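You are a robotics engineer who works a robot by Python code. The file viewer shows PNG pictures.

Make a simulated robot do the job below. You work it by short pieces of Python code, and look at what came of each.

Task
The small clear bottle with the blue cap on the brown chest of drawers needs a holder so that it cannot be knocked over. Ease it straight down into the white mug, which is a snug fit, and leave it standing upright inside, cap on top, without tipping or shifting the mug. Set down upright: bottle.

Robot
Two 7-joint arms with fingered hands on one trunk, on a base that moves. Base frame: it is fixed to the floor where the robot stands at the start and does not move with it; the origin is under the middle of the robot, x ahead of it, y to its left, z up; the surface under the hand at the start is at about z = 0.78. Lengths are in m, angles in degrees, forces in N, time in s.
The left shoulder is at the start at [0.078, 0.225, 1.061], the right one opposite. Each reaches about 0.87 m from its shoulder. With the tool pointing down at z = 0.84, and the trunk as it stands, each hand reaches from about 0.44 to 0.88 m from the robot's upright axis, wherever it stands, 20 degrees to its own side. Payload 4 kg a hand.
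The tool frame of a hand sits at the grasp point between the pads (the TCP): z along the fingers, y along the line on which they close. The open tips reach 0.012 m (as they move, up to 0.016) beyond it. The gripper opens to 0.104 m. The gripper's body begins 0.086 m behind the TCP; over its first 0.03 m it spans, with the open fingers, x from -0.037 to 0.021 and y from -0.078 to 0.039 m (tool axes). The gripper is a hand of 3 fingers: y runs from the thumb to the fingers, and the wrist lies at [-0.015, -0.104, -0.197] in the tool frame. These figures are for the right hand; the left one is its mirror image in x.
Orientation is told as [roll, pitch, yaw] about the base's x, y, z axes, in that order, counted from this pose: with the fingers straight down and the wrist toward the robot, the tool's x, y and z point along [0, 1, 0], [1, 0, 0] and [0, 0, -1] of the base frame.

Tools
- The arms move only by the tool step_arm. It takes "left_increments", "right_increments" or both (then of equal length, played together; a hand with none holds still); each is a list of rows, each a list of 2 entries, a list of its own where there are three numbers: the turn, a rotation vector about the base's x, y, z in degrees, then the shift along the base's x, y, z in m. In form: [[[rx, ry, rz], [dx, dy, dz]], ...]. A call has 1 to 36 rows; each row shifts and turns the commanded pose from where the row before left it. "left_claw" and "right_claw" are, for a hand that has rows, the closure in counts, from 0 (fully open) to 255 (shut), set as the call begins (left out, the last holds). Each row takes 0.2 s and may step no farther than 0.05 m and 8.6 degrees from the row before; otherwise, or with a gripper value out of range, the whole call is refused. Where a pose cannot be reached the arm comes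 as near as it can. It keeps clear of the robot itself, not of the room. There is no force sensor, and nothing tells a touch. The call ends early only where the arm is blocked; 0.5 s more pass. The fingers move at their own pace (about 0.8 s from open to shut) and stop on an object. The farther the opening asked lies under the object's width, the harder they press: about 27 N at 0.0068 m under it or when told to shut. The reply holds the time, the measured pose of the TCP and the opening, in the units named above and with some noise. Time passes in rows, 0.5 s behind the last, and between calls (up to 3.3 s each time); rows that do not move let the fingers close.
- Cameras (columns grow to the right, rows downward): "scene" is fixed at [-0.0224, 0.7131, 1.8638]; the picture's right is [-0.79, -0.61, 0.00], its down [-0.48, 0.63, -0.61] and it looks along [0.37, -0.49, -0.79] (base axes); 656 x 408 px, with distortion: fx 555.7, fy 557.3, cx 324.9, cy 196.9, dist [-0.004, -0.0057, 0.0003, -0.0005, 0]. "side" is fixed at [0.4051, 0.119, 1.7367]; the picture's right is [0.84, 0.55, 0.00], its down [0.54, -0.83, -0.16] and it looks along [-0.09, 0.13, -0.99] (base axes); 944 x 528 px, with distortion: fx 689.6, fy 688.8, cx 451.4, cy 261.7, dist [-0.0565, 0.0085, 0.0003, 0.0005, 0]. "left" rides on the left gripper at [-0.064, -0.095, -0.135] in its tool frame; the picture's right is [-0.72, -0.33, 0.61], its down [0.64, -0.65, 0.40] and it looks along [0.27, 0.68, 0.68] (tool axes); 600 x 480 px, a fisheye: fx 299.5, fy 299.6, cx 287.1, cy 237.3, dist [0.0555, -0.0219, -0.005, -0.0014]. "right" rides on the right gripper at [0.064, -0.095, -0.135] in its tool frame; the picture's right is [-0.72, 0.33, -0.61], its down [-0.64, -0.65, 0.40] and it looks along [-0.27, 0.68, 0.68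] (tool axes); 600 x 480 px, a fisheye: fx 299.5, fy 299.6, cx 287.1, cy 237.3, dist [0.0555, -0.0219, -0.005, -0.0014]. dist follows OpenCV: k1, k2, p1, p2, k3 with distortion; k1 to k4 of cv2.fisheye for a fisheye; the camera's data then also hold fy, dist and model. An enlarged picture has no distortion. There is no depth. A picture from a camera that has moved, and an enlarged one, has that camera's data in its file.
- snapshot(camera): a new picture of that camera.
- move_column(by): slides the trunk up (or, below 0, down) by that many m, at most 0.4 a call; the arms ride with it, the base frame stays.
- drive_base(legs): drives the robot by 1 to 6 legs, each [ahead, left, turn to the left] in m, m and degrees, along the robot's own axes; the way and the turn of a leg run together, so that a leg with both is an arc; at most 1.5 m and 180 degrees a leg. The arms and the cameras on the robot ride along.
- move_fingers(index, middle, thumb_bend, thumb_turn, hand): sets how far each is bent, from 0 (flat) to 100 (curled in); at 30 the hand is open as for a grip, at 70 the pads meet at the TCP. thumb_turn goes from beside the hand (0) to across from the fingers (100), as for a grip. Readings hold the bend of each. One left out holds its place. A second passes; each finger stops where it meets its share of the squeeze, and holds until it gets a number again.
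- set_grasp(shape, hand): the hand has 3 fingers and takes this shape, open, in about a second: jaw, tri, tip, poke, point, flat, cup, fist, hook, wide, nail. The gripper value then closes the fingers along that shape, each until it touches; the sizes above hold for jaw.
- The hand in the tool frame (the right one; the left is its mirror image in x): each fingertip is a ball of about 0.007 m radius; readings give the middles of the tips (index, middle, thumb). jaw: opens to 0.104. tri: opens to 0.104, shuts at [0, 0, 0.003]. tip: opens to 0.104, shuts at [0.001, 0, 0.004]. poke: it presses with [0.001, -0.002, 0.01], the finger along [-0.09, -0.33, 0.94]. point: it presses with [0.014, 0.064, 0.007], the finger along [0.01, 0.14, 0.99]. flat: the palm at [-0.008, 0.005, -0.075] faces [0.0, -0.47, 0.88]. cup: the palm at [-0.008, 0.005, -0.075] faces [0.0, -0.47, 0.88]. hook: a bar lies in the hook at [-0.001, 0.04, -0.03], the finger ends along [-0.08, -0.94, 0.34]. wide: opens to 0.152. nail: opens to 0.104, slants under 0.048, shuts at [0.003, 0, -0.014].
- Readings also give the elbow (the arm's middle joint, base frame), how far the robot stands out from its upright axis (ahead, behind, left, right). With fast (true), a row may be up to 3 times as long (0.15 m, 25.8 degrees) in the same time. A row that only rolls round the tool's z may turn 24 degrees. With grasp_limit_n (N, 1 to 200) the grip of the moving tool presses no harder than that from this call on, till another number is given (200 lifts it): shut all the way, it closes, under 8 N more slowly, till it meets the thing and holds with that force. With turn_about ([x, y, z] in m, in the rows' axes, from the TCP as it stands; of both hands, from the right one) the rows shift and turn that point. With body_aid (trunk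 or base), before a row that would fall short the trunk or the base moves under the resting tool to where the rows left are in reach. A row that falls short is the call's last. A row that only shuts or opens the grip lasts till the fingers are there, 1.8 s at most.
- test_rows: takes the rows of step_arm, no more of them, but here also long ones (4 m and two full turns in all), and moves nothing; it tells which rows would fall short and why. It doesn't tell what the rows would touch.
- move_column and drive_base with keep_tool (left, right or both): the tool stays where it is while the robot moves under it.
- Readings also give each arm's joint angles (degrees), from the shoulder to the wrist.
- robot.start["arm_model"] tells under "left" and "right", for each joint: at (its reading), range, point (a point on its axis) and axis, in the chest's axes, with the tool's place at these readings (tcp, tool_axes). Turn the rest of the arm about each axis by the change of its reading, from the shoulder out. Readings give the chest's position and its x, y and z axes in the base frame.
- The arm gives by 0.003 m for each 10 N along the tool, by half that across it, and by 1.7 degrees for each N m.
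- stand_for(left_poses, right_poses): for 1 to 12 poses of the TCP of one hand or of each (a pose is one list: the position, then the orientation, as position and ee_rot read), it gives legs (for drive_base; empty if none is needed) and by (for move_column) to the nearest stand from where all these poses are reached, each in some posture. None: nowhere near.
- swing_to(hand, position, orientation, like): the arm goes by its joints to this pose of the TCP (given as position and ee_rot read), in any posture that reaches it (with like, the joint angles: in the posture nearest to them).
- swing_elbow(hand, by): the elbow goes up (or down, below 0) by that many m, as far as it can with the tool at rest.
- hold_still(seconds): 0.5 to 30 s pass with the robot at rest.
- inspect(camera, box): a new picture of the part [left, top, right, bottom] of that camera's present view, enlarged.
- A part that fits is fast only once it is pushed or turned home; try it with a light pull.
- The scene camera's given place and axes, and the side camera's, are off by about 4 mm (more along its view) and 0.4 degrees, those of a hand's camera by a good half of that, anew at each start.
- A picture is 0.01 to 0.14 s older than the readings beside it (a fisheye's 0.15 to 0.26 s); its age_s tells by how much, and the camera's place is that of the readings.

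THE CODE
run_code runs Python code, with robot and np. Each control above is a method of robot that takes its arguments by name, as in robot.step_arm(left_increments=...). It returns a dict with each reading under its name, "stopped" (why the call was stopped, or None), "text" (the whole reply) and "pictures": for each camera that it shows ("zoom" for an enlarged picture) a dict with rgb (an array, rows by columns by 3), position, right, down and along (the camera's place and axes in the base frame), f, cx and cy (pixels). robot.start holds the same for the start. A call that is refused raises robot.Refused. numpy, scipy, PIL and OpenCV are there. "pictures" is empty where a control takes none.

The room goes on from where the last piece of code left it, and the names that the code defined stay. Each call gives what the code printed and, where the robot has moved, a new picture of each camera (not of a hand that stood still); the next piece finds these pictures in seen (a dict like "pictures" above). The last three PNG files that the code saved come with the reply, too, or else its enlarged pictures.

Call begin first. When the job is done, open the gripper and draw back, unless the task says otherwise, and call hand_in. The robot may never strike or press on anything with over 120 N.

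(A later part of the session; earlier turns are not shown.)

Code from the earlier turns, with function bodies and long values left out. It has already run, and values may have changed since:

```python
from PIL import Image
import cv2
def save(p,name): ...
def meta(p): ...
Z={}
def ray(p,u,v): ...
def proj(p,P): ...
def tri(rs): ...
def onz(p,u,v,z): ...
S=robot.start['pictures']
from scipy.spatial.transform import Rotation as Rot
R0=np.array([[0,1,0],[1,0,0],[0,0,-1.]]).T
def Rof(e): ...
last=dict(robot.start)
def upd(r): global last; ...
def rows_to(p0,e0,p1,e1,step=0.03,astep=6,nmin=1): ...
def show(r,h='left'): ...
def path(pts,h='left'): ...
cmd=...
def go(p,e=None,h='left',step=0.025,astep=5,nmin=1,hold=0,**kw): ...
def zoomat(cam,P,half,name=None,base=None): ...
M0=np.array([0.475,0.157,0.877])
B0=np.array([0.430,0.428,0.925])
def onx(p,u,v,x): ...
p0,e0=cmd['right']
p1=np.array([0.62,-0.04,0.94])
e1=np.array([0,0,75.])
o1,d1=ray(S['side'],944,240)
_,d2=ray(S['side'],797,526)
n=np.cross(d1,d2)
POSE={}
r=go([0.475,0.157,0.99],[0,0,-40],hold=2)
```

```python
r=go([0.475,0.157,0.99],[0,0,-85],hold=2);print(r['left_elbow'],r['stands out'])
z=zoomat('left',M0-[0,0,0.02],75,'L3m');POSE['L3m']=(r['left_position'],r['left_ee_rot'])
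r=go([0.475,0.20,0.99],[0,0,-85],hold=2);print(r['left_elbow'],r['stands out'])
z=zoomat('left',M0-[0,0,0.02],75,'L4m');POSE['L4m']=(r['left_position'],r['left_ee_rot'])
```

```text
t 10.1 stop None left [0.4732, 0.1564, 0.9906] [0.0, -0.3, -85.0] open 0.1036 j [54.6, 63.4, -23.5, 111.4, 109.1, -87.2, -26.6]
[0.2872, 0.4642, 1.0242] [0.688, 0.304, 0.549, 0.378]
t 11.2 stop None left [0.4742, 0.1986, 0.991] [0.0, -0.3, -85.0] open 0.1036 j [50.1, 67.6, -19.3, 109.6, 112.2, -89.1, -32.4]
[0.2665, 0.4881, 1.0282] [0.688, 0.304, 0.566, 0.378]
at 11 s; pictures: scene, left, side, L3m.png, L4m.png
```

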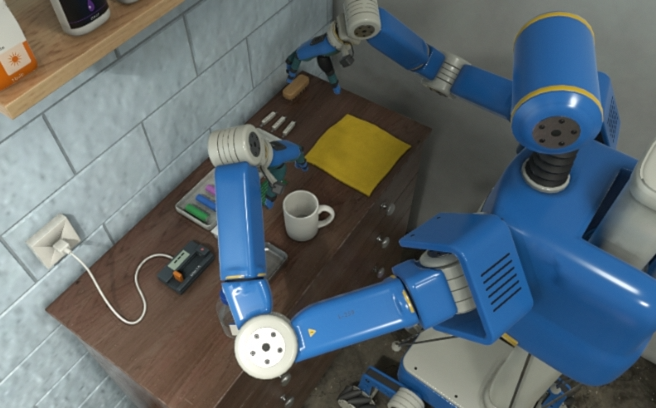

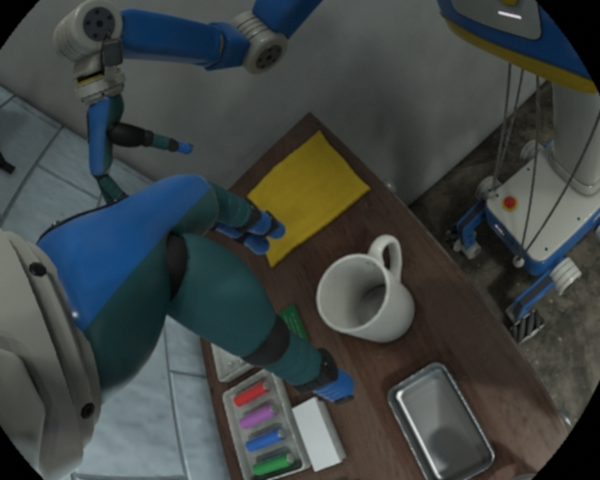

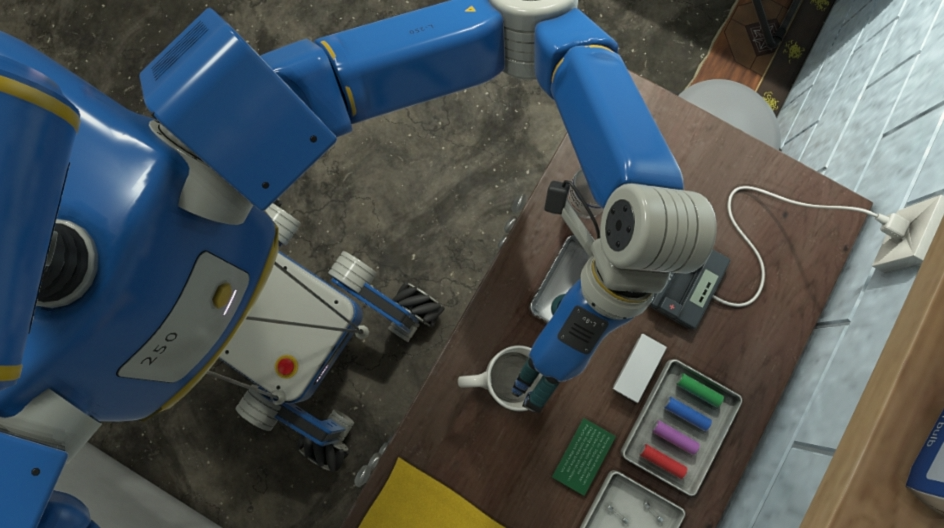

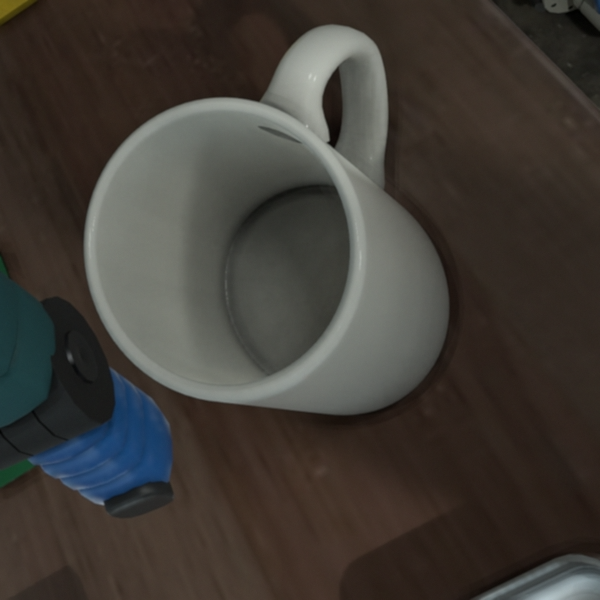

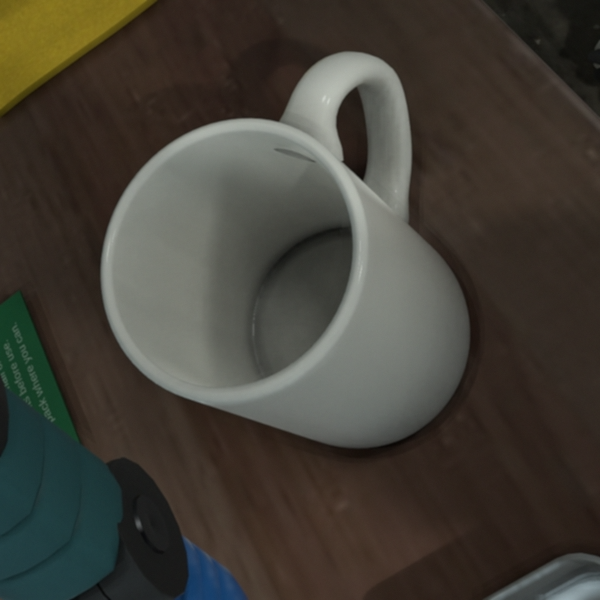

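```python
Z['scene_m2']=robot.inspect(camera='scene',box=[260,175,360,255])['pictures']['zoom']
r=go([0.475,0.20,1.03],[0,0,-85])
r=go([0.43,0.428,1.03],[0,0,-85],hold=2);print(r['left_elbow'],r['stands out'])
z=zoomat('left',B0-[0,0,0.04],75,'L1b');POSE['L1b']=(r['left_position'],r['left_ee_rot'])
r=go([0.43,0.428,1.0],[0,0,-45],hold=2);print(r['left_elbow'],r['stands out'])
z=zoomat('left',B0-[0,0,0.04],75,'L2b');POSE['L2b']=(r['left_position'],r['left_ee_rot'])
r=go([0.43,0.428,1.0],[0,0,0],hold=2);print(r['left_elbow'],r['stands out'])
z=zoomat('left',B0-[0,0,0.04],75,'L3b');POSE['L3b']=(r['left_position'],r['left_ee_rot'])
```

```text
t 12.0 stop None left [0.4738, 0.1995, 1.0301] [0.0, -0.3, -85.0] open 0.1036 j [55.7, 67.5, -18.8, 106.8, 114.7, -92.8, -30.1]
t 14.7 stop None left [0.4297, 0.4275, 1.0305] [-0.2, -0.1, -84.9] open 0.1036 j [26.5, 90.6, 1.7, 88.8, 129.5, -104.4, -64.1]
[0.1443, 0.5386, 1.0856] [0.688, 0.305, 0.612, 0.376]
t 17.1 stop None left [0.43, 0.4284, 0.9994] [0.0, 0.1, -45.1] open 0.1036 j [-7.0, 86.4, 33.7, 105.4, 112.7, -84.7, -28.4]
[0.0812, 0.5482, 1.055] [0.688, 0.305, 0.611, 0.376]
t 19.6 stop None left [0.4301, 0.4268, 0.9999] [-0.2, 0.0, 0.0] open 0.1036 j [-17.1, 85.7, 44.7, 121.4, 86.5, -82.1, 24.7]
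[0.0561, 0.5447, 1.0534] [0.688, 0.305, 0.611, 0.376]
at 20 s; pictures: scene, left, side, L1b.png, L2b.png, L3b.png
```

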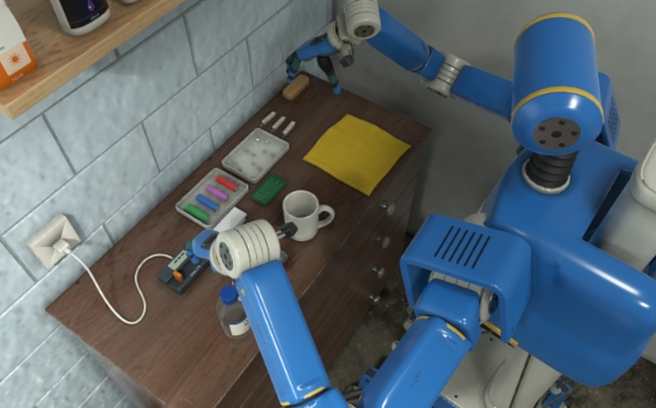

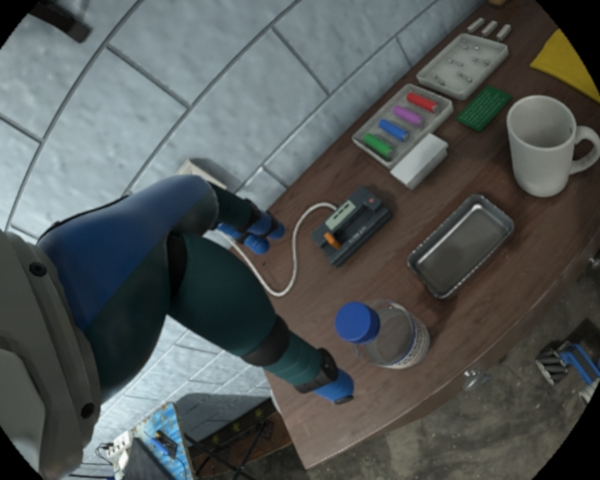

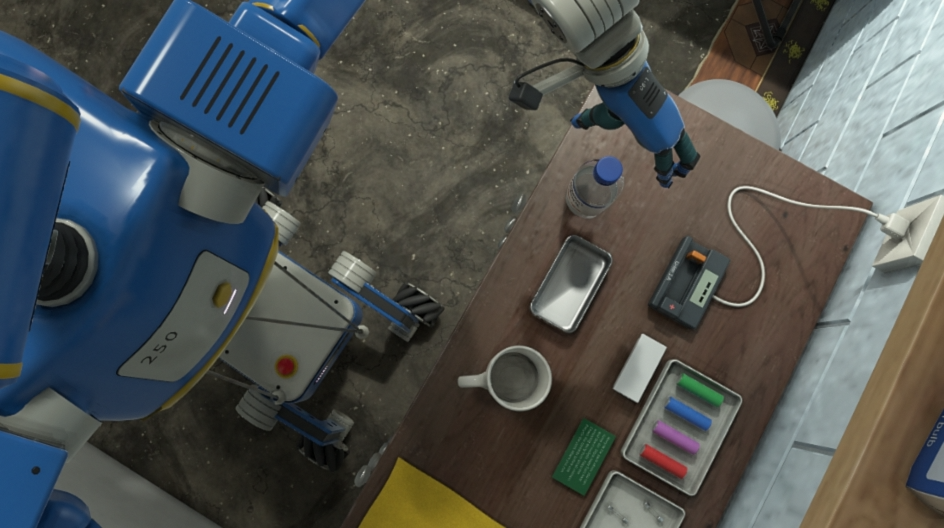

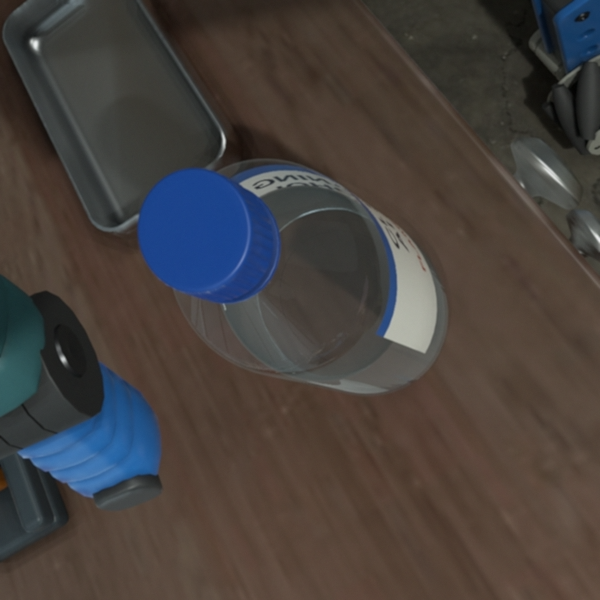

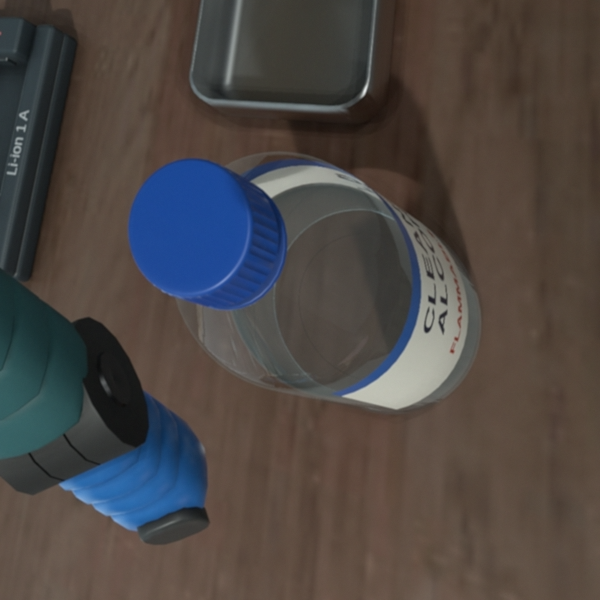

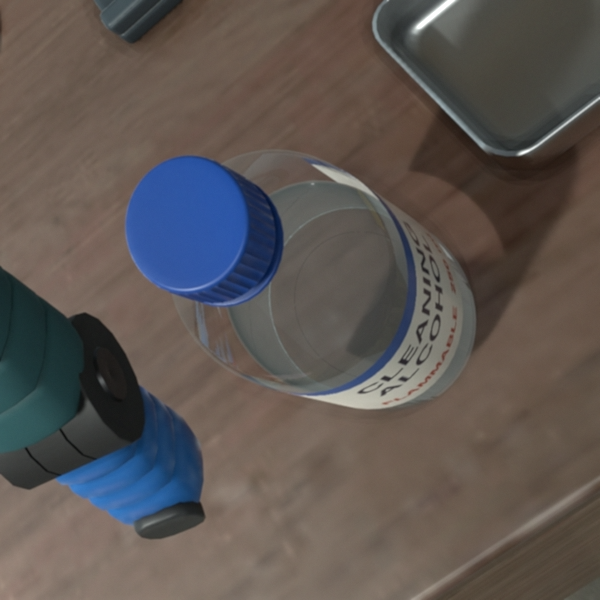

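```python
from scipy.optimize import least_squares
from scipy import ndimage as ndi
Z['side_m2']=robot.inspect(camera='side',box=[440,320,570,440])['pictures']['zoom']
Z['scene_b2']=robot.inspect(camera='scene',box=[190,270,290,350])['pictures']['zoom']
Z['L5m']=robot.inspect(camera='left',box=[490,80,600,210])['pictures']['zoom']
def contour(mask,seed,step=8):
    lab,n=ndi.label(mask);l=lab[int(seed[1]),int(seed[0])]
    if l==0:
        idx=ndi.distance_transform_edt(lab==0,return_distances=False,return_indices=True);l=lab[idx[0][int(seed[1]),int(seed[0])],idx[1][int(seed[1]),int(seed[0])]]
    m=ndi.binary_fill_holes(lab==l)
    m=cv2.resize(m.astype(np.float32),None,fx=3,fy=3,interpolation=cv2.INTER_LINEAR)>0.5
    c=max(cv2.findContours(m.astype(np.uint8),cv2.RETR_EXTERNAL,cv2.CHAIN_APPROX_NONE)[0],key=len)[:,0].astype(float)
    return ((c+0.5)/3-0.5)[::step*3]
def capmask(p):
    a=cv2.GaussianBlur(p['rgb'].astype(np.float32),(0,0),0.8)
    m=(a[...,2]-a[...,0])/(a.sum(2)+20)>0.12
    return ndi.binary_opening(m,structure=cv2.getStructuringElement(cv2.MORPH_ELLIPSE,(21,21)))
def mugmask(p):
    a=cv2.GaussianBlur(p['rgb'].astype(np.float32),(0,0),0.8)
    return (a[...,1]/(a[...,0]+1)>0.93)&(a[...,1]>72)&(a[...,2]/(a[...,1]+1)>0.75)&(a[...,2]/(a[...,0]+1)<1.2)
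OBS=[]
for k in ['L1b','L2b','L3b','side_b2','scene_b2']:
    OBS.append([k,'cap',contour(capmask(Z[k]),proj(Z[k],B0)[0],6)])
for k in ['L1m','L2m','L3m','L4m','left_m','L5m','side_m2','scene_m2']:
    OBS.append([k,'mug',contour(mugmask(Z[k]),proj(Z[k],M0+[0,0.038,0])[0],10)])
def sheet(items,name,cols=4,sz=400):
    ims=[]
    for im in items:
        s=sz/max(im.shape[:2]);im=cv2.resize(im,None,fx=s,fy=s,interpolation=cv2.INTER_AREA)
        c=np.zeros((sz,sz,3),np.uint8);c[:im.shape[0],:im.shape[1]]=im;ims.append(c)
    while len(ims)%cols: ims.append(np.zeros((sz,sz,3),np.uint8))
    Image.fromarray(np.vstack([np.hstack(ims[i:i+cols]) for i in range(0,len(ims),cols)])).save(name)
it=[]
for k,t,c in OBS:
    im=Z[k]['rgb'].copy()
    for u,v in c: cv2.circle(im,(int(round(u)),int(round(v))),2,(255,0,0),-1)
    it.append(im)
sheet(it,'a.png')
```

```text
at 20 s; pictures: a.png
```

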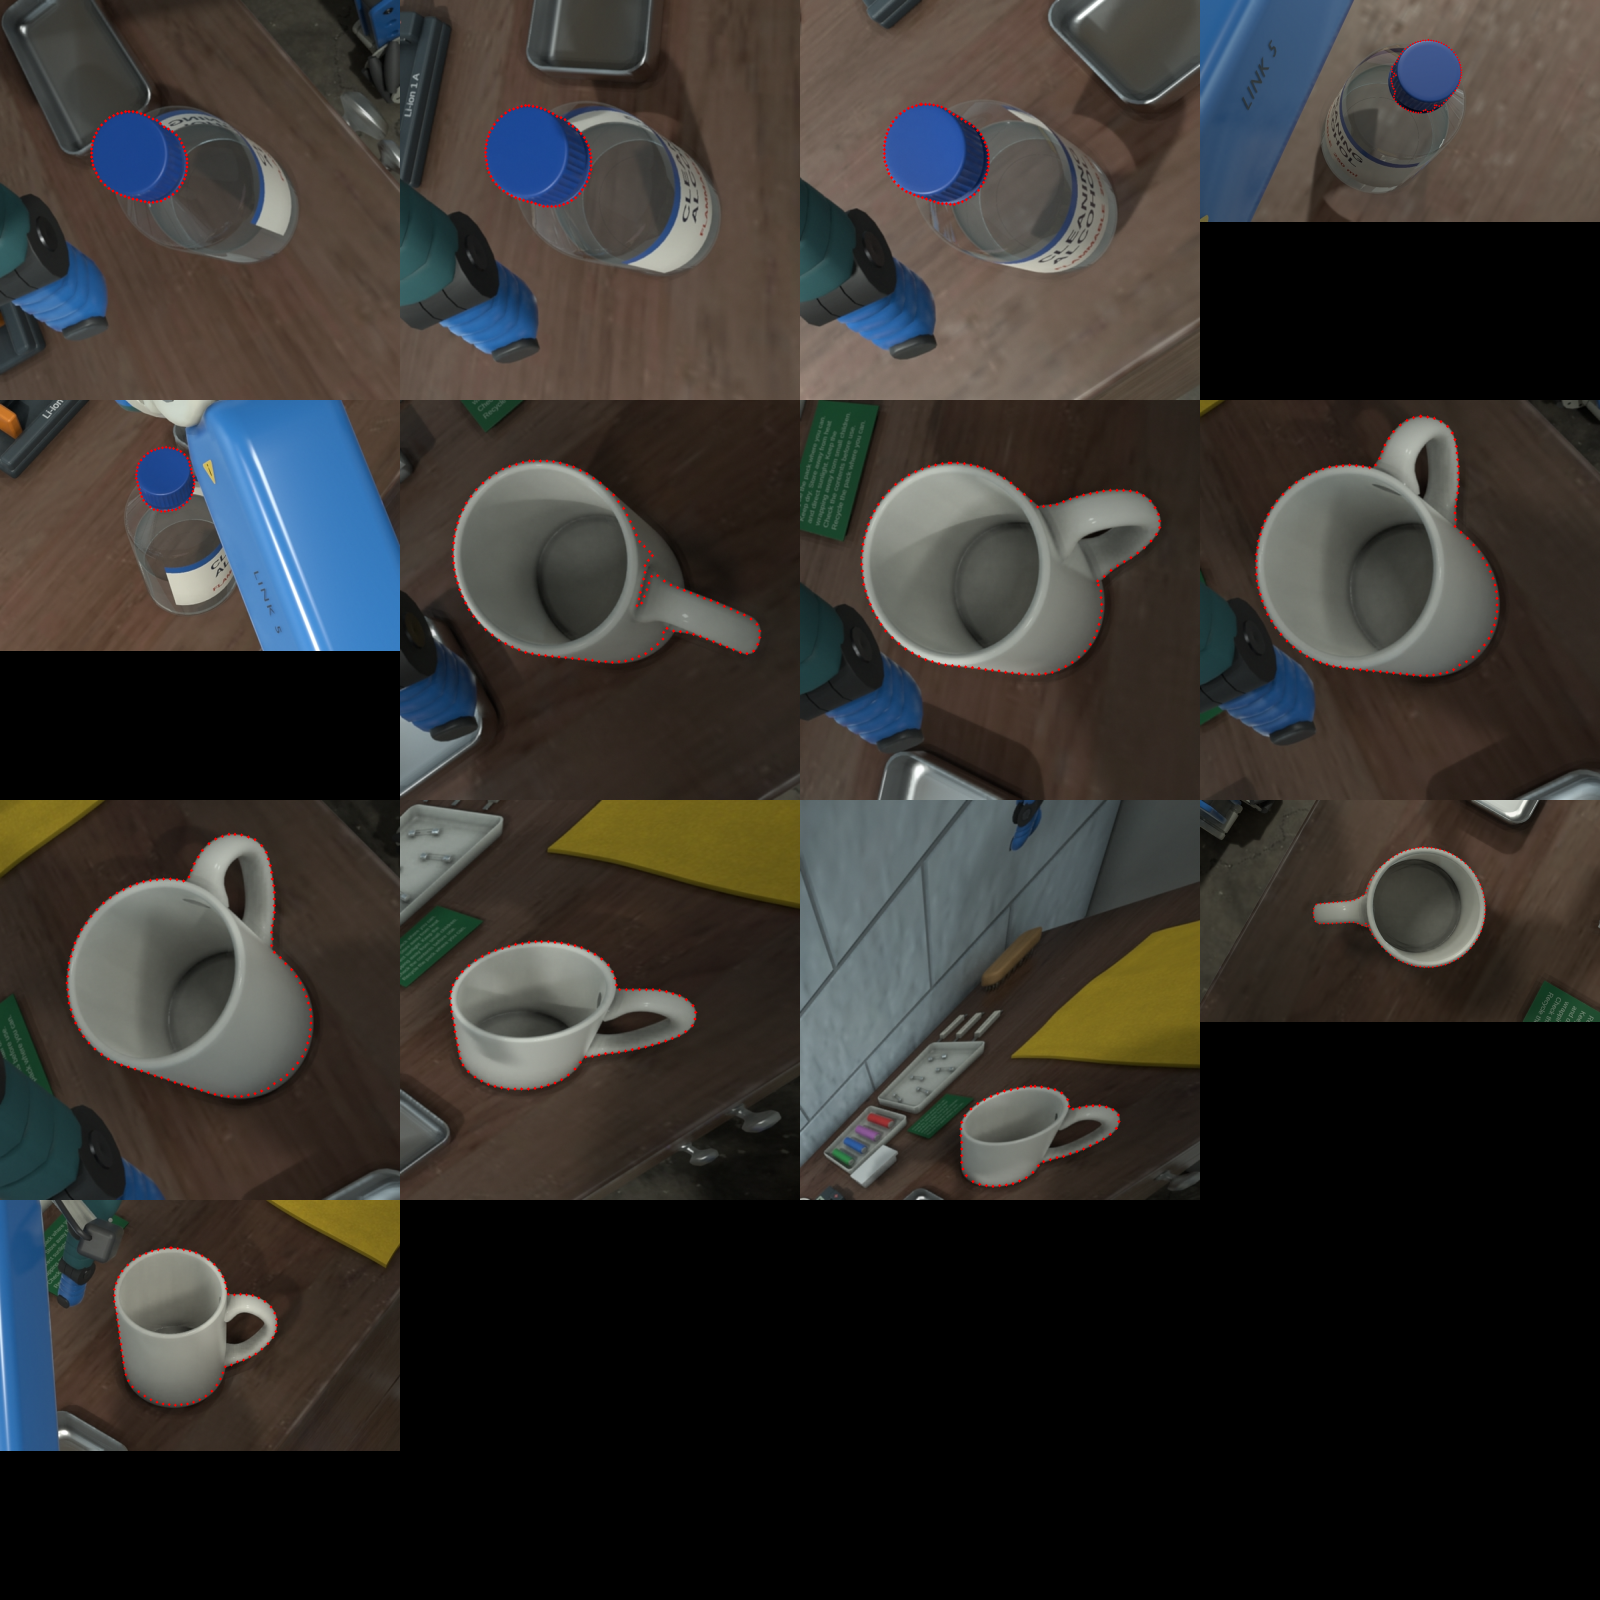

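```python
def camof(k): return 'side' if k.startswith('side') else 'scene' if k.startswith('scene') else 'left'
def corr(p,c):
    R=np.array([p['right'],p['down'],p['along']],float).T
    U,_,Vt=np.linalg.svd(R);R=U@Vt
    R2=R@Rot.from_rotvec(np.radians(c[3:6])).as_matrix()
    q=dict(p);q['position']=np.array(p['position'])+R@(np.array(c[:3])*1e-3);q['right'],q['down'],q['along']=R2.T
    return q
def rays(p,uv):
    uv=np.array(uv,float)
    d=np.outer((uv[:,0]-p['cx'])/p['f'],p['right'])+np.outer((uv[:,1]-p['cy'])/p['f'],p['down'])+np.array(p['along'])
    return np.array(p['position']),d/np.linalg.norm(d,axis=1)[:,None]
def sdf_rcyl(P,c,r,z0,z1,ct,cb,ax=None):
    Q=P-np.array([c[0],c[1],0]);rho=np.hypot(Q[...,0],Q[...,1]);z=Q[...,2]
    top=z>(z0+z1)/2;k=np.where(top,ct,cb)
    a=rho-(r-k);b=np.where(top,z-(z1-k),(z0+k)-z)
    return np.minimum(np.maximum(a,b),0)+np.hypot(np.maximum(a,0),np.maximum(b,0))-k
def raymin(o,d,f,cen,L=0.09):
    t0=(cen-o)@d.T;lo=t0-L;hi=t0+L
    for _ in range(22):
        a=lo+(hi-lo)*0.382;b=lo+(hi-lo)*0.618
        fa=f(o+d*a[:,None]);fb=f(o+d*b[:,None]);m=fa<fb
        hi=np.where(m,b,hi);lo=np.where(m,lo,a)
    t=(lo+hi)/2
    return f(o+d*t[:,None])
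views=[o[0] for o in OBS]
def unpack(x):
    return dict(mug=x[:6]*1e-3,cap=x[6:12]*1e-3,left=x[12:18],side=x[18:24],scene=x[24:30],v=x[30:].reshape(-1,6))
def rs(x,keep=None,split=False):
    u=unpack(x);out=[]
    for i,(k,t,c) in enumerate(OBS):
        if keep is not None: c=c[keep[i]]
        p=corr(Z[k],u[camof(k)]+u['v'][i]);o,d=rays(p,c)
        if t=='mug':
            m=u['mug'];f=lambda P:sdf_rcyl(P,m[:2],m[2],m[3],m[4],0.002,m[5]);cen=np.array([m[0],m[1],0.83])
        else:
            m=u['cap'];f=lambda P:sdf_rcyl(P,m[:2],m[2],m[3],m[4],m[5],0.0005);cen=np.array([m[0],m[1],0.915])
        out.append(raymin(o,d,f,cen)*1e3)
    if split: return out
    pri=[u['left']/[2,2,2,.25,.25,.25],u['side']/[4,4,6,.4,.4,.4],u['scene']/[4,4,6,.4,.4,.4],[(u['mug'][5]-0.004)/0.002,(u['cap'][5]-0.001)/0.0005]]
    for i,k in enumerate(views): pri.append(u['v'][i]/(np.array([.3,.3,.3,.05,.05,.05]) if camof(k)=='left' else np.array([.01,.01,.01,.005,.005,.005])))
    return np.concatenate([o/0.4 for o in out]+[np.ravel(a) for a in pri])
x=np.r_[475,157,40,782,877,4,430,428,15.5,906,925,1,np.zeros(18+6*len(OBS))]
import time;t0=time.time()
for thr in (7,2,0.8):
    keep=[np.abs(a)<thr for a in rs(x,split=True)]
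    sol=least_squares(rs,x,args=(keep,),loss='soft_l1',f_scale=2.0,max_nfev=10,diff_step=None,x_scale='jac');x=sol.x
    print(thr,time.time()-t0,np.round(x[:12],2))
np.set_printoptions(precision=4,suppress=True,linewidth=160)
cov=np.linalg.inv(sol.jac.T@sol.jac);print('sd',np.sqrt(np.diag(cov))[:18])
U=unpack(x);print(U['left'],U['side'],U['scene']);print(U['v'])
print([(k,len(a),round(float(np.std(a)),2)) for k,a in zip(views,rs(x,keep,True))])
```

```text
7 27.28508949279785 [4.7613e+02 1.5708e+02 3.9440e+01 7.8546e+02 8.7801e+02 1.0530e+01
 4.3000e+02 4.2821e+02 1.6010e+01 9.0585e+02 9.2566e+02 5.2000e-01]
2 68.65667414665222 [476.83 156.03  39.59 770.32 881.92  32.63 430.06 428.11  16.24 907.95
 928.98   1.15]
0.8 80.01014113426208 [476.73 156.16  39.68 778.16 882.57  23.43 430.33 428.13  16.32 908.19
 929.21   1.13]
sd [0.3492 0.3721 0.0789 2.6228 0.8779 3.3104 0.3797 0.3619 0.0526 0.4439 0.6378 0.4931 0.706  0.558  0.736  0.1126 0.1169 0.0939]
[-2.2588 -7.1056 -7.4807 -0.8014  0.1375  0.5297] [13.1504 -0.8017 -7.0042 -0.0897 -1.122   0.0841] [11.0129 -7.8964 -8.2755 -0.2483 -0.5691  0.5103]
[[ 0.083  -0.1587  0.7462  0.0527 -0.0112 -0.0138]
 [-0.8746  0.4051 -0.0155 -0.0375 -0.0654  0.0228]
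 [-0.2617  0.3595 -0.3219 -0.0458 -0.016   0.0115]
 [-0.      0.0001 -0.0001 -0.0004 -0.      0.    ]
 [ 0.0002 -0.0001  0.0001  0.0008  0.0012 -0.0001]
 [ 0.3592 -0.0017  0.1634 -0.0364  0.0511  0.0174]
 [-0.2398  0.2865  0.1429 -0.0267 -0.0336  0.0168]
 [ 0.1276 -0.4892 -0.076   0.0084  0.0473 -0.0006]
 [-0.0957 -0.0303 -2.3561 -0.0609  0.0296  0.0246]
 [ 0.1821 -0.1577  0.8376  0.0584 -0.0794 -0.0461]
 [ 0.374  -0.294  -0.4811  0.0885  0.0835 -0.0208]
 [ 0.0001 -0.0001  0.0001  0.0004 -0.0001 -0.    ]
 [-0.0002  0.0001 -0.0001 -0.0008 -0.0012  0.0002]]
[('L1b', 66, 0.14), ('L2b', 73, 0.12), ('L3b', 73, 0.12), ('side_b2', 68, 0.18), ('scene_b2', 49, 0.16), ('L1m', 69, 0.28), ('L2m', 83, 0.25), ('L3m', 78, 0.28), ('L4m', 77, 0.26), ('left_m', 52, 0.38), ('L5m', 31, 0.48), ('side_m2', 74, 0.22), ('scene_m2', 56, 0.35)]
at 20 s; pictures: none, as the robot has not moved
```

```python
def sdf_mug(P,m):
    # x,y,Ro,z0,z1,cb,rtop,rbot,t
    rho=np.hypot(P[...,0]-m[0],P[...,1]-m[1]);z=P[...,2]
    t=m[8]
    tor=np.hypot(np.maximum(rho-(m[2]-t),0),z-(m[4]-t))-t
    r=m[7]+(m[6]-m[7])*(z-m[3])/(m[4]-m[3]);k=m[5]
    top=z>(m[3]+m[4])/2;kk=np.where(top,0.0005,k)
    a=rho-(r-kk);b=np.where(top,z-(m[4]-t-kk),(m[3]+kk)-z)
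    body=np.minimum(np.maximum(a,b),0)+np.hypot(np.maximum(a,0),np.maximum(b,0))-kk
    return tor,body
def unpack(x):
    return dict(mug=x[:9]*1e-3,cap=x[9:15]*1e-3,left=x[15:21],side=x[21:27],scene=x[27:33],v=x[33:].reshape(-1,6))
cache={}
def one(i,c,cc,m):
    key=(i,len(c),cc.tobytes(),m.tobytes())
    if key in cache: return cache[key]
    k,t,_=OBS[i];p=corr(Z[k],cc);o,d=rays(p,c)
    if t=='mug':
        v=np.minimum(raymin(o,d,lambda P:sdf_mug(P,m)[0],np.array([m[0],m[1],0.875])),raymin(o,d,lambda P:sdf_mug(P,m)[1],np.array([m[0],m[1],0.83])))
    else: v=raymin(o,d,lambda P:sdf_rcyl(P,m[:2],m[2],m[3],m[4],m[5],0.0005),np.array([m[0],m[1],0.915]),0.04)
    cache[key]=v*1e3;return cache[key]
def rs(x,keep=None,split=False):
    u=unpack(x);out=[]
    for i,(k,t,c) in enumerate(OBS):
        if keep is not None: c=c[keep[i]]
        out.append(one(i,c,u[camof(k)]+u['v'][i],u[t]))
    if split: return out
    pri=[u['left']/[2,2,2,.25,.25,.25],u['side']/[4,4,6,.4,.4,.4],u['scene']/[4,4,6,.4,.4,.4],[(u['mug'][5]-0.005)/0.002,(u['cap'][5]-0.001)/0.0005,(u['mug'][8]-0.002)/0.0003,(u['mug'][3]-0.78)/0.003]]
    for i,k in enumerate(views): pri.append(u['v'][i]/(np.array([.5,.5,.5,.08,.08,.08]) if camof(k)=='left' else np.array([.01,.01,.01,.005,.005,.005])))
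    return np.concatenate([o/0.8 for o in out]+[np.ravel(a) for a in pri])
x=np.r_[476,157,40,780,877,5,39.5,38,2,430,428,16,906,925,1,np.zeros(18+6*len(OBS))]
t0=time.time()
for thr in (7,2,0.8):
    cache.clear()
    keep=[np.abs(a)<thr for a in rs(x,split=True)]
    sol=least_squares(rs,x,args=(keep,),loss='soft_l1',f_scale=1.0,max_nfev=15,x_scale='jac');x=sol.x
    print(thr,time.time()-t0,np.round(x[:15],2))
cov=np.linalg.inv(sol.jac.T@sol.jac);print('sd',np.sqrt(np.diag(cov))[:21])
U=unpack(x);print(U['left'],U['side'],U['scene']);print(U['v'])
print([(k,len(a),round(float(np.std(a)),2)) for k,a in zip(views,rs(x,keep,True))])
```

```text
7 18.13936734199524 [476.87 156.6   39.89 782.34 877.86   9.48  39.86  37.76   2.01 429.96 428.53  16.14 904.81 925.54   1.02]
2 31.533785343170166 [477.22 156.3   39.92 783.48 878.77   7.47  40.05  37.5    2.04 429.98 428.66  16.2  905.87 926.57   1.03]
0.8 48.96171045303345 [477.2  156.03  39.89 779.66 873.94   5.45  40.01  37.58   2.03 430.44 428.51  16.28 899.28 920.29   1.02]
sd [0.5505 0.5957 0.1754 1.8638 1.5736 1.824  0.1337 0.1946 0.3003 0.5774 0.5606 0.0958 1.2731 1.3802 0.4972 1.1427 0.8573 1.1944 0.1468 0.1573 0.1379]
[ 2.6222  0.5646 -2.1697 -0.0521  0.0776  0.2127] [-1.2331 -0.3706  2.5821 -0.1904 -0.1466 -0.0628] [ 0.203  -0.0075 -0.4838 -0.0861 -0.0965  0.1383]
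[[ 0.3331 -0.1348  0.3106  0.0295  0.0209 -0.016 ]
 [-0.6591  0.2383 -0.0178 -0.0242 -0.0473  0.0178]
 [-0.1544  0.1153 -0.2058 -0.0184 -0.0086  0.0063]
 [-0.      0.0001  0.     -0.0004 -0.0002  0.0001]
 [-0.      0.      0.     -0.     -0.     -0.    ]
 [ 0.3398 -0.1319 -0.0326  0.0012  0.0512 -0.0089]
 [-0.437   0.0332  0.006   0.0173 -0.0423 -0.006 ]
 [ 0.0165 -0.3374  0.0677  0.0205  0.0057  0.0001]
 [-0.1231  0.138  -1.9859 -0.0768  0.0236  0.0168]
 [ 0.1537  0.0745  1.2204  0.0067 -0.0508 -0.0087]
 [ 0.5188 -0.0003 -0.1772  0.0193  0.0568  0.0158]
 [ 0.     -0.0001  0.      0.0003  0.0002 -0.0001]
 [ 0.     -0.     -0.      0.      0.      0.    ]]
[('L1b', 66, 0.12), ('L2b', 73, 0.1), ('L3b', 73, 0.08), ('side_b2', 68, 0.17), ('scene_b2', 49, 0.14), ('L1m', 68, 0.18), ('L2m', 86, 0.18), ('L3m', 83, 0.19), ('L4m', 82, 0.21), ('left_m', 58, 0.22), ('L5m', 36, 0.37), ('side_m2', 74, 0.14), ('scene_m2', 55, 0.26)]
at 20 s; pictures: none, as the robot has not moved
```

```python
def C(k,i=None):
    c=U[camof(k)]+(U['v'][views.index(k)] if k in views else 0)
    return corr(Z[k],c)
def axdist(p,uv,c):
    o,d=rays(p,uv);out=[]
    for dd in d:
        t=((np.array(c[:2])-o[:2])@dd[:2])/(dd[:2]@dd[:2]);P=o+t*dd
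        out.append((round(float(np.linalg.norm(P[:2]-c[:2])),4),round(float(P[2]),3)))
    return out
cb=U['cap'][:2];cm=U['mug'][:2]
print(axdist(C('L3b'),[(400,208),(430,232),(330,403),(300,396)],cb))
print(axdist(C('L2b'),[(400,207),(430,233),(330,400),(370,407)],cb))
def circ(c,r,z,n=90):
    a=np.linspace(0,2*np.pi,n,endpoint=False);return np.stack([c[0]+r*np.cos(a),c[1]+r*np.sin(a),np.full(n,z)],1)
def overlay(p,sets,s=2):
    im=cv2.resize(p['rgb'],None,fx=s,fy=s,interpolation=cv2.INTER_CUBIC)
    for P,col in sets:
        for u,v in proj(p,P):
            if abs(u)<5000 and abs(v)<5000: cv2.circle(im,(int(round((u+.5)*s-.5)),int(round((v+.5)*s-.5))),1,col,-1)
    return im
a=overlay(C('L3b'),[(circ(cb,0.0315,0.783),(255,0,0)),(circ(cb,0.0315,0.87),(0,255,0))])[200:950,200:1050]
b=overlay(C('side_m2'),[(circ(cm,0.036,0.872),(255,0,0)),(circ(cm,0.0335,0.787),(0,255,0))])[150:900,650:1500]
Image.fromarray(np.hstack([a,b])).save('a.png')
```

```text
[(0.0328, 0.815), (0.0321, 0.78), (0.0322, 0.815), (0.0321, 0.839)]
[(0.0327, 0.818), (0.0313, 0.782), (0.0309, 0.819), (0.0303, 0.782)]
at 20 s; pictures: a.png
```

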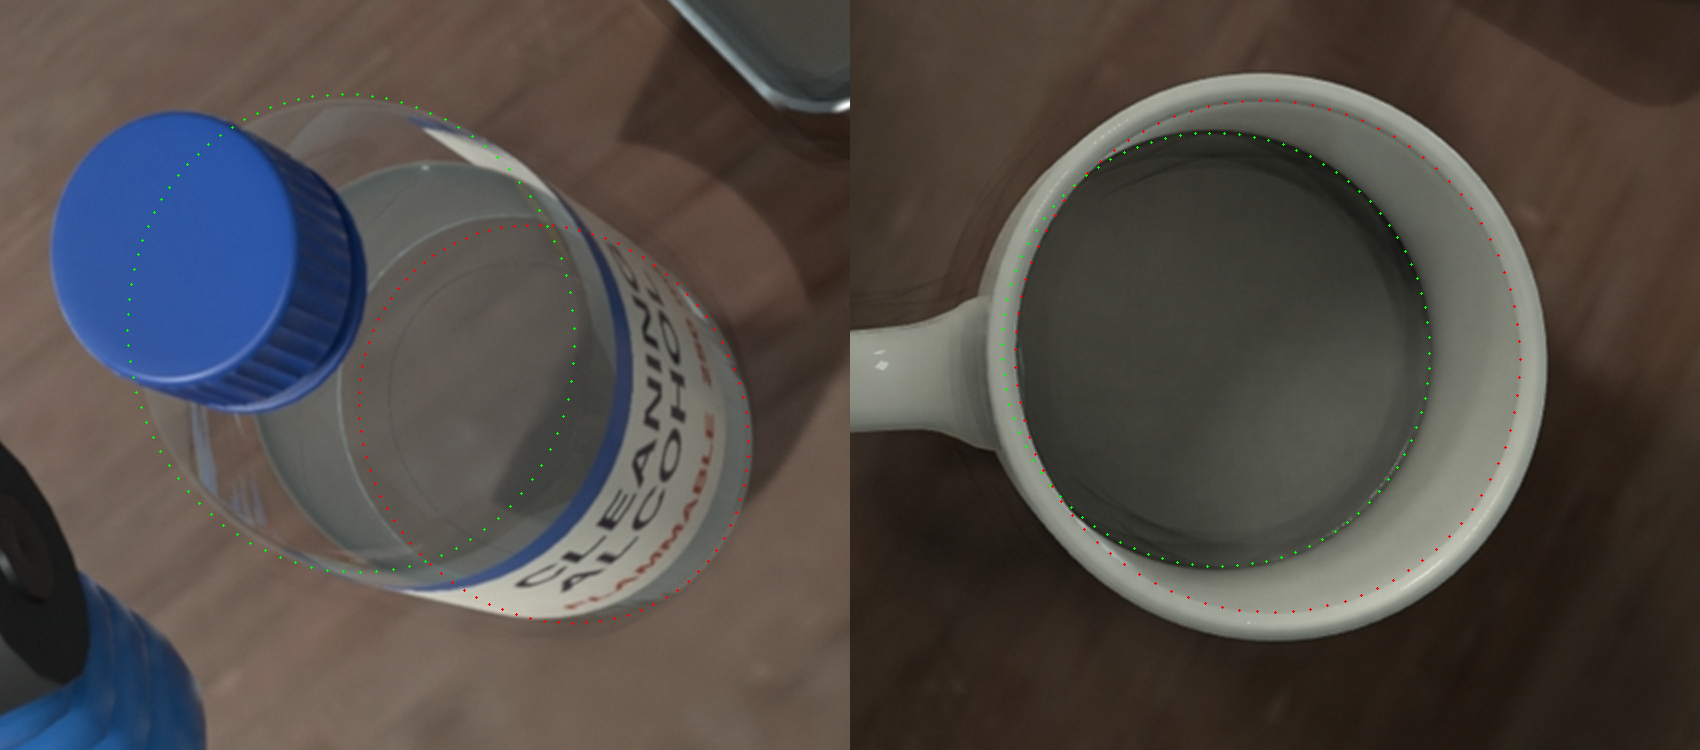

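```python
def hold(n=2,**kw):
    r=upd(robot.step_arm(left_increments=[[[0,0,0],[0,0,0]]]*n,**kw));show(r);return r
r=upd(robot.set_grasp(shape='tri',hand='left'));print(r['left_fingertips'],r['left_bend'])
for c in (130,175):
    r=hold(3,left_claw=c);print(c,r['left_fingertips'],r['left_bend'])
r=upd(robot.set_grasp(shape='jaw',hand='left'));print(r['left_fingertips'],r['left_bend'])
for c in (175,130):
    r=hold(3,left_claw=c);print(c,r['left_fingertips'],r['left_bend'])
```

```text
[[-0.0094, 0.0579, 0.0026], [0.0094, 0.059, 0.0042], [-0.0002, -0.0589, 0.002]] [31.0, 30.0, 30.0, 97.0]
t 22.1 stop None left [0.4302, 0.4268, 0.9999] [-0.2, 0.0, -0.1] open 0.0511 j [-17.0, 85.7, 44.7, 121.4, 86.5, -82.1, 24.6]
130 [[-0.0094, 0.0329, 0.0045], [0.0093, 0.0322, 0.004], [-0.0005, -0.0337, 0.0027]] [50.0, 50.0, 50.0, 100.0]
t 23.5 stop None left [0.4302, 0.4268, 0.9999] [-0.2, 0.0, -0.1] open 0.0329 j [-17.0, 85.7, 44.7, 121.4, 86.5, -82.1, 24.6]
175 [[-0.0093, 0.023, 0.0043], [0.0083, 0.0243, 0.0044], [0.0007, -0.0252, 0.0033]] [57.0, 57.0, 57.0, 100.0]
[[-0.006, 0.0571, 0.0033], [0.0103, 0.0576, 0.0045], [0.0005, -0.0589, 0.0014]] [30.0, 31.0, 33.0, 97.0]
t 26.4 stop None left [0.4302, 0.4268, 0.9999] [-0.2, 0.0, -0.1] open 0.033 j [-17.0, 85.7, 44.7, 121.4, 86.5, -82.1, 24.6]
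175 [[-0.006, 0.0234, 0.0045], [0.0108, 0.0229, 0.0037], [-0.0005, -0.0245, 0.0031]] [58.0, 58.0, 57.0, 100.0]
t 27.6 stop None left [0.4302, 0.4268, 0.9999] [-0.2, 0.0, -0.1] open 0.0504 j [-17.0, 85.7, 44.7, 121.4, 86.5, -82.1, 24.6]
130 [[-0.0056, 0.0332, 0.0036], [0.0107, 0.0324, 0.0041], [0.0001, -0.0326, 0.0036]] [50.0, 51.0, 50.0, 100.0]
at 28 s; pictures: scene, left, side
```

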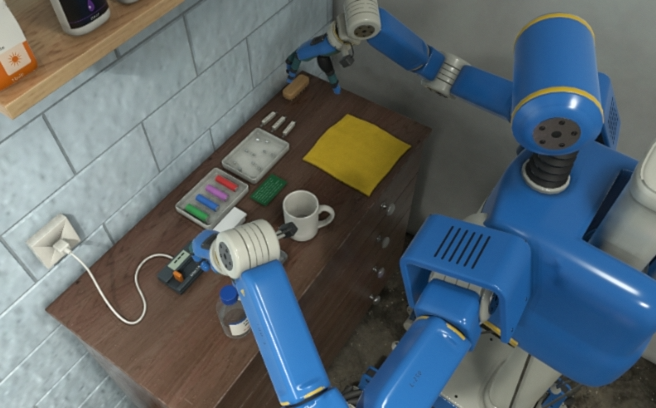

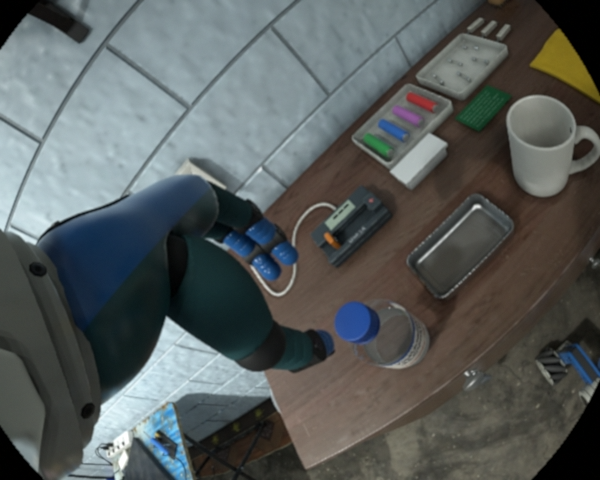

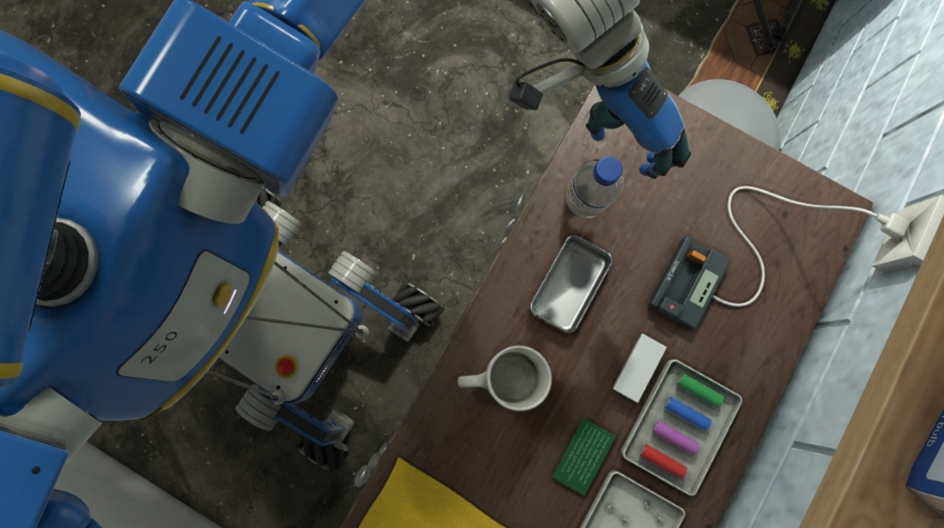

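```python
def go2(p,e=None,**kw):
    cmd['left']=(np.array(last['left_position'],float),np.array(last['left_ee_rot'],float))
    return go(p,e,**kw)
r=upd(robot.set_grasp(shape='tri',hand='left'))
r=hold(3,left_claw=112)
r=go2([0.4304,0.4285,0.95],[0,0,0],step=0.015,hold=1)
r=go2([0.4304,0.4285,0.915],[0,0,0],step=0.007,hold=2)
print(r['left_fingertips'],r['left_elbow'])
z=zoomat('left',[0.43,0.4285,0.90],90,'G1')
z=zoomat('side',[0.43,0.4285,0.91],45,'G2')
z=zoomat('scene',[0.43,0.4285,0.89],40,'G3')
```

```text
t 30.1 stop None left [0.4302, 0.4268, 0.9999] [-0.2, 0.0, -0.1] open 0.0576 j [-17.0, 85.7, 44.7, 121.4, 86.5, -82.1, 24.6]
t 31.5 stop None left [0.4301, 0.4288, 0.9489] [0.1, 0.3, -0.2] open 0.0582 j [-21.3, 82.5, 41.0, 124.2, 81.3, -76.7, 24.4]
t 33.0 stop None left [0.4309, 0.4289, 0.9155] [-0.2, -0.2, 0.4] open 0.0582 j [-22.8, 79.8, 37.1, 126.0, 76.6, -73.0, 25.2]
[[-0.0075, 0.036, 0.0039], [0.0078, 0.0359, 0.0041], [0.0005, -0.0366, 0.0027]] [0.033, 0.5429, 1.0215]
at 33 s; pictures: scene, left, side, G1.png, G2.png, G3.png
```

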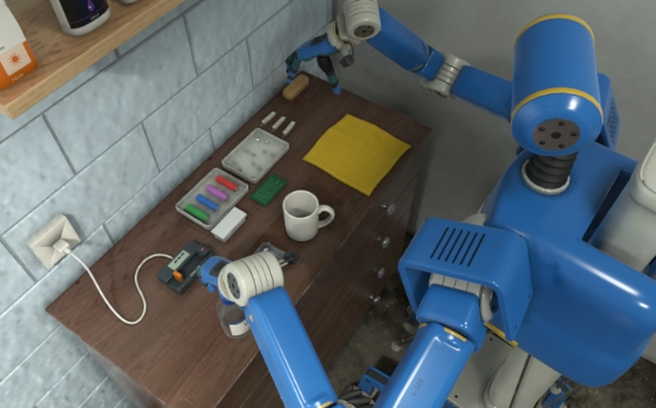

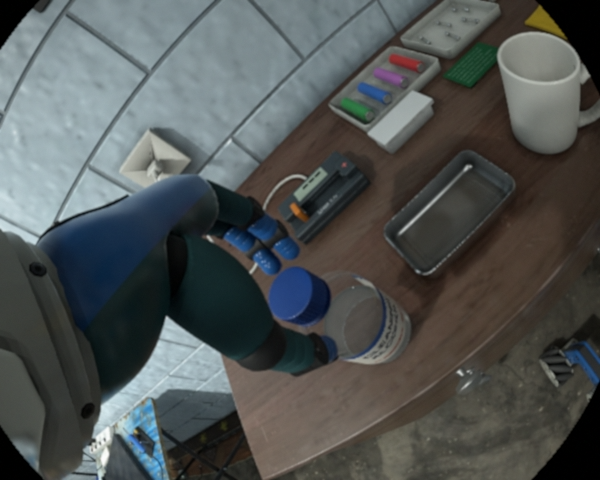

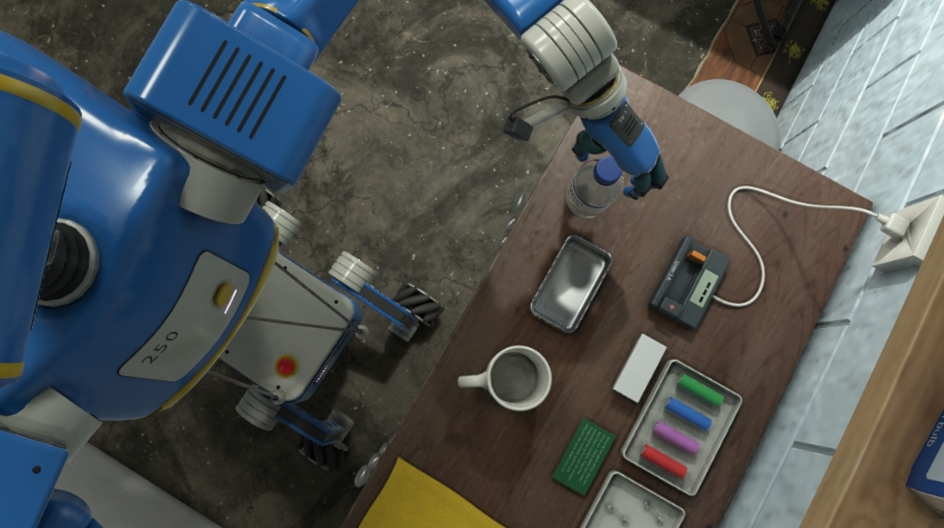

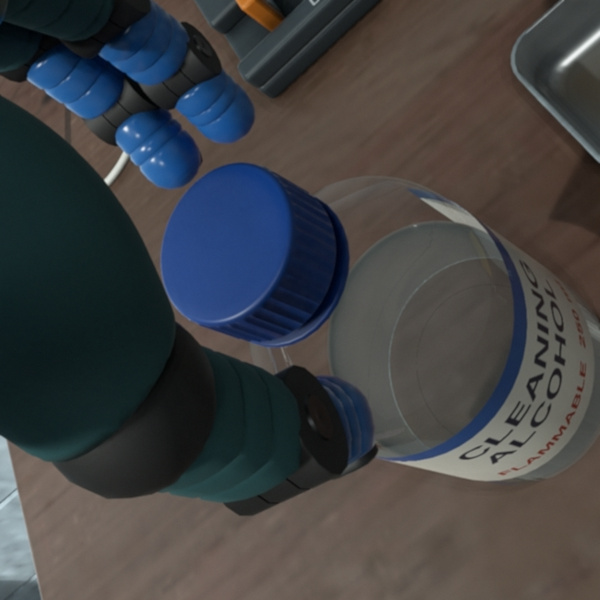

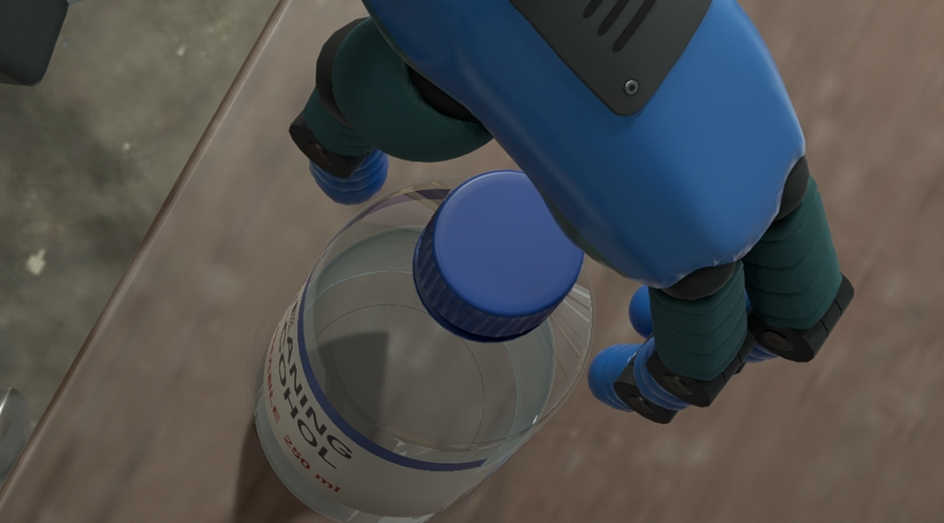

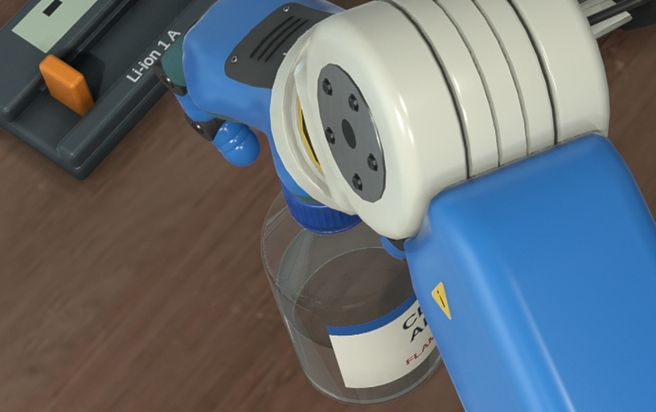

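```python
def tool2base(r,P):
    return np.array(r['left_position'])+np.array(P)@(Rof(r['left_ee_rot']).as_matrix()@R0).T
tips=tool2base(last,last['left_fingertips']);print(tips)
sets=[(tips,(255,255,0)),(circ(cb,0.0162,U['cap'][4]),(255,0,0)),(circ(cb,0.0162,U['cap'][3]),(0,255,0))]
ims=[]
for k,cam in(('G1','left'),('G2','side'),('G3','scene')):
    p=corr(Z[k],U[cam]);im=overlay(p,sets,s=2)
    for t in tips:
        u,v=proj(p,t)[0];rad=0.007*p['f']/((t-p['position'])@p['along'])
        cv2.circle(im,(int(2*u),int(2*v)),int(2*rad),(255,255,0),1)
    u,v=proj(p,[cb[0],cb[1],0.91])[0]*2
    ims.append(im[max(0,int(v)-400):int(v)+480,max(0,int(u)-440):int(u)+440])
sheet(ims,'a.png',cols=3,sz=640)
```

```text
[[0.467  0.4216 0.9118]
 [0.4668 0.4369 0.9115]
 [0.3943 0.4291 0.9127]]
at 33 s; pictures: a.png
```

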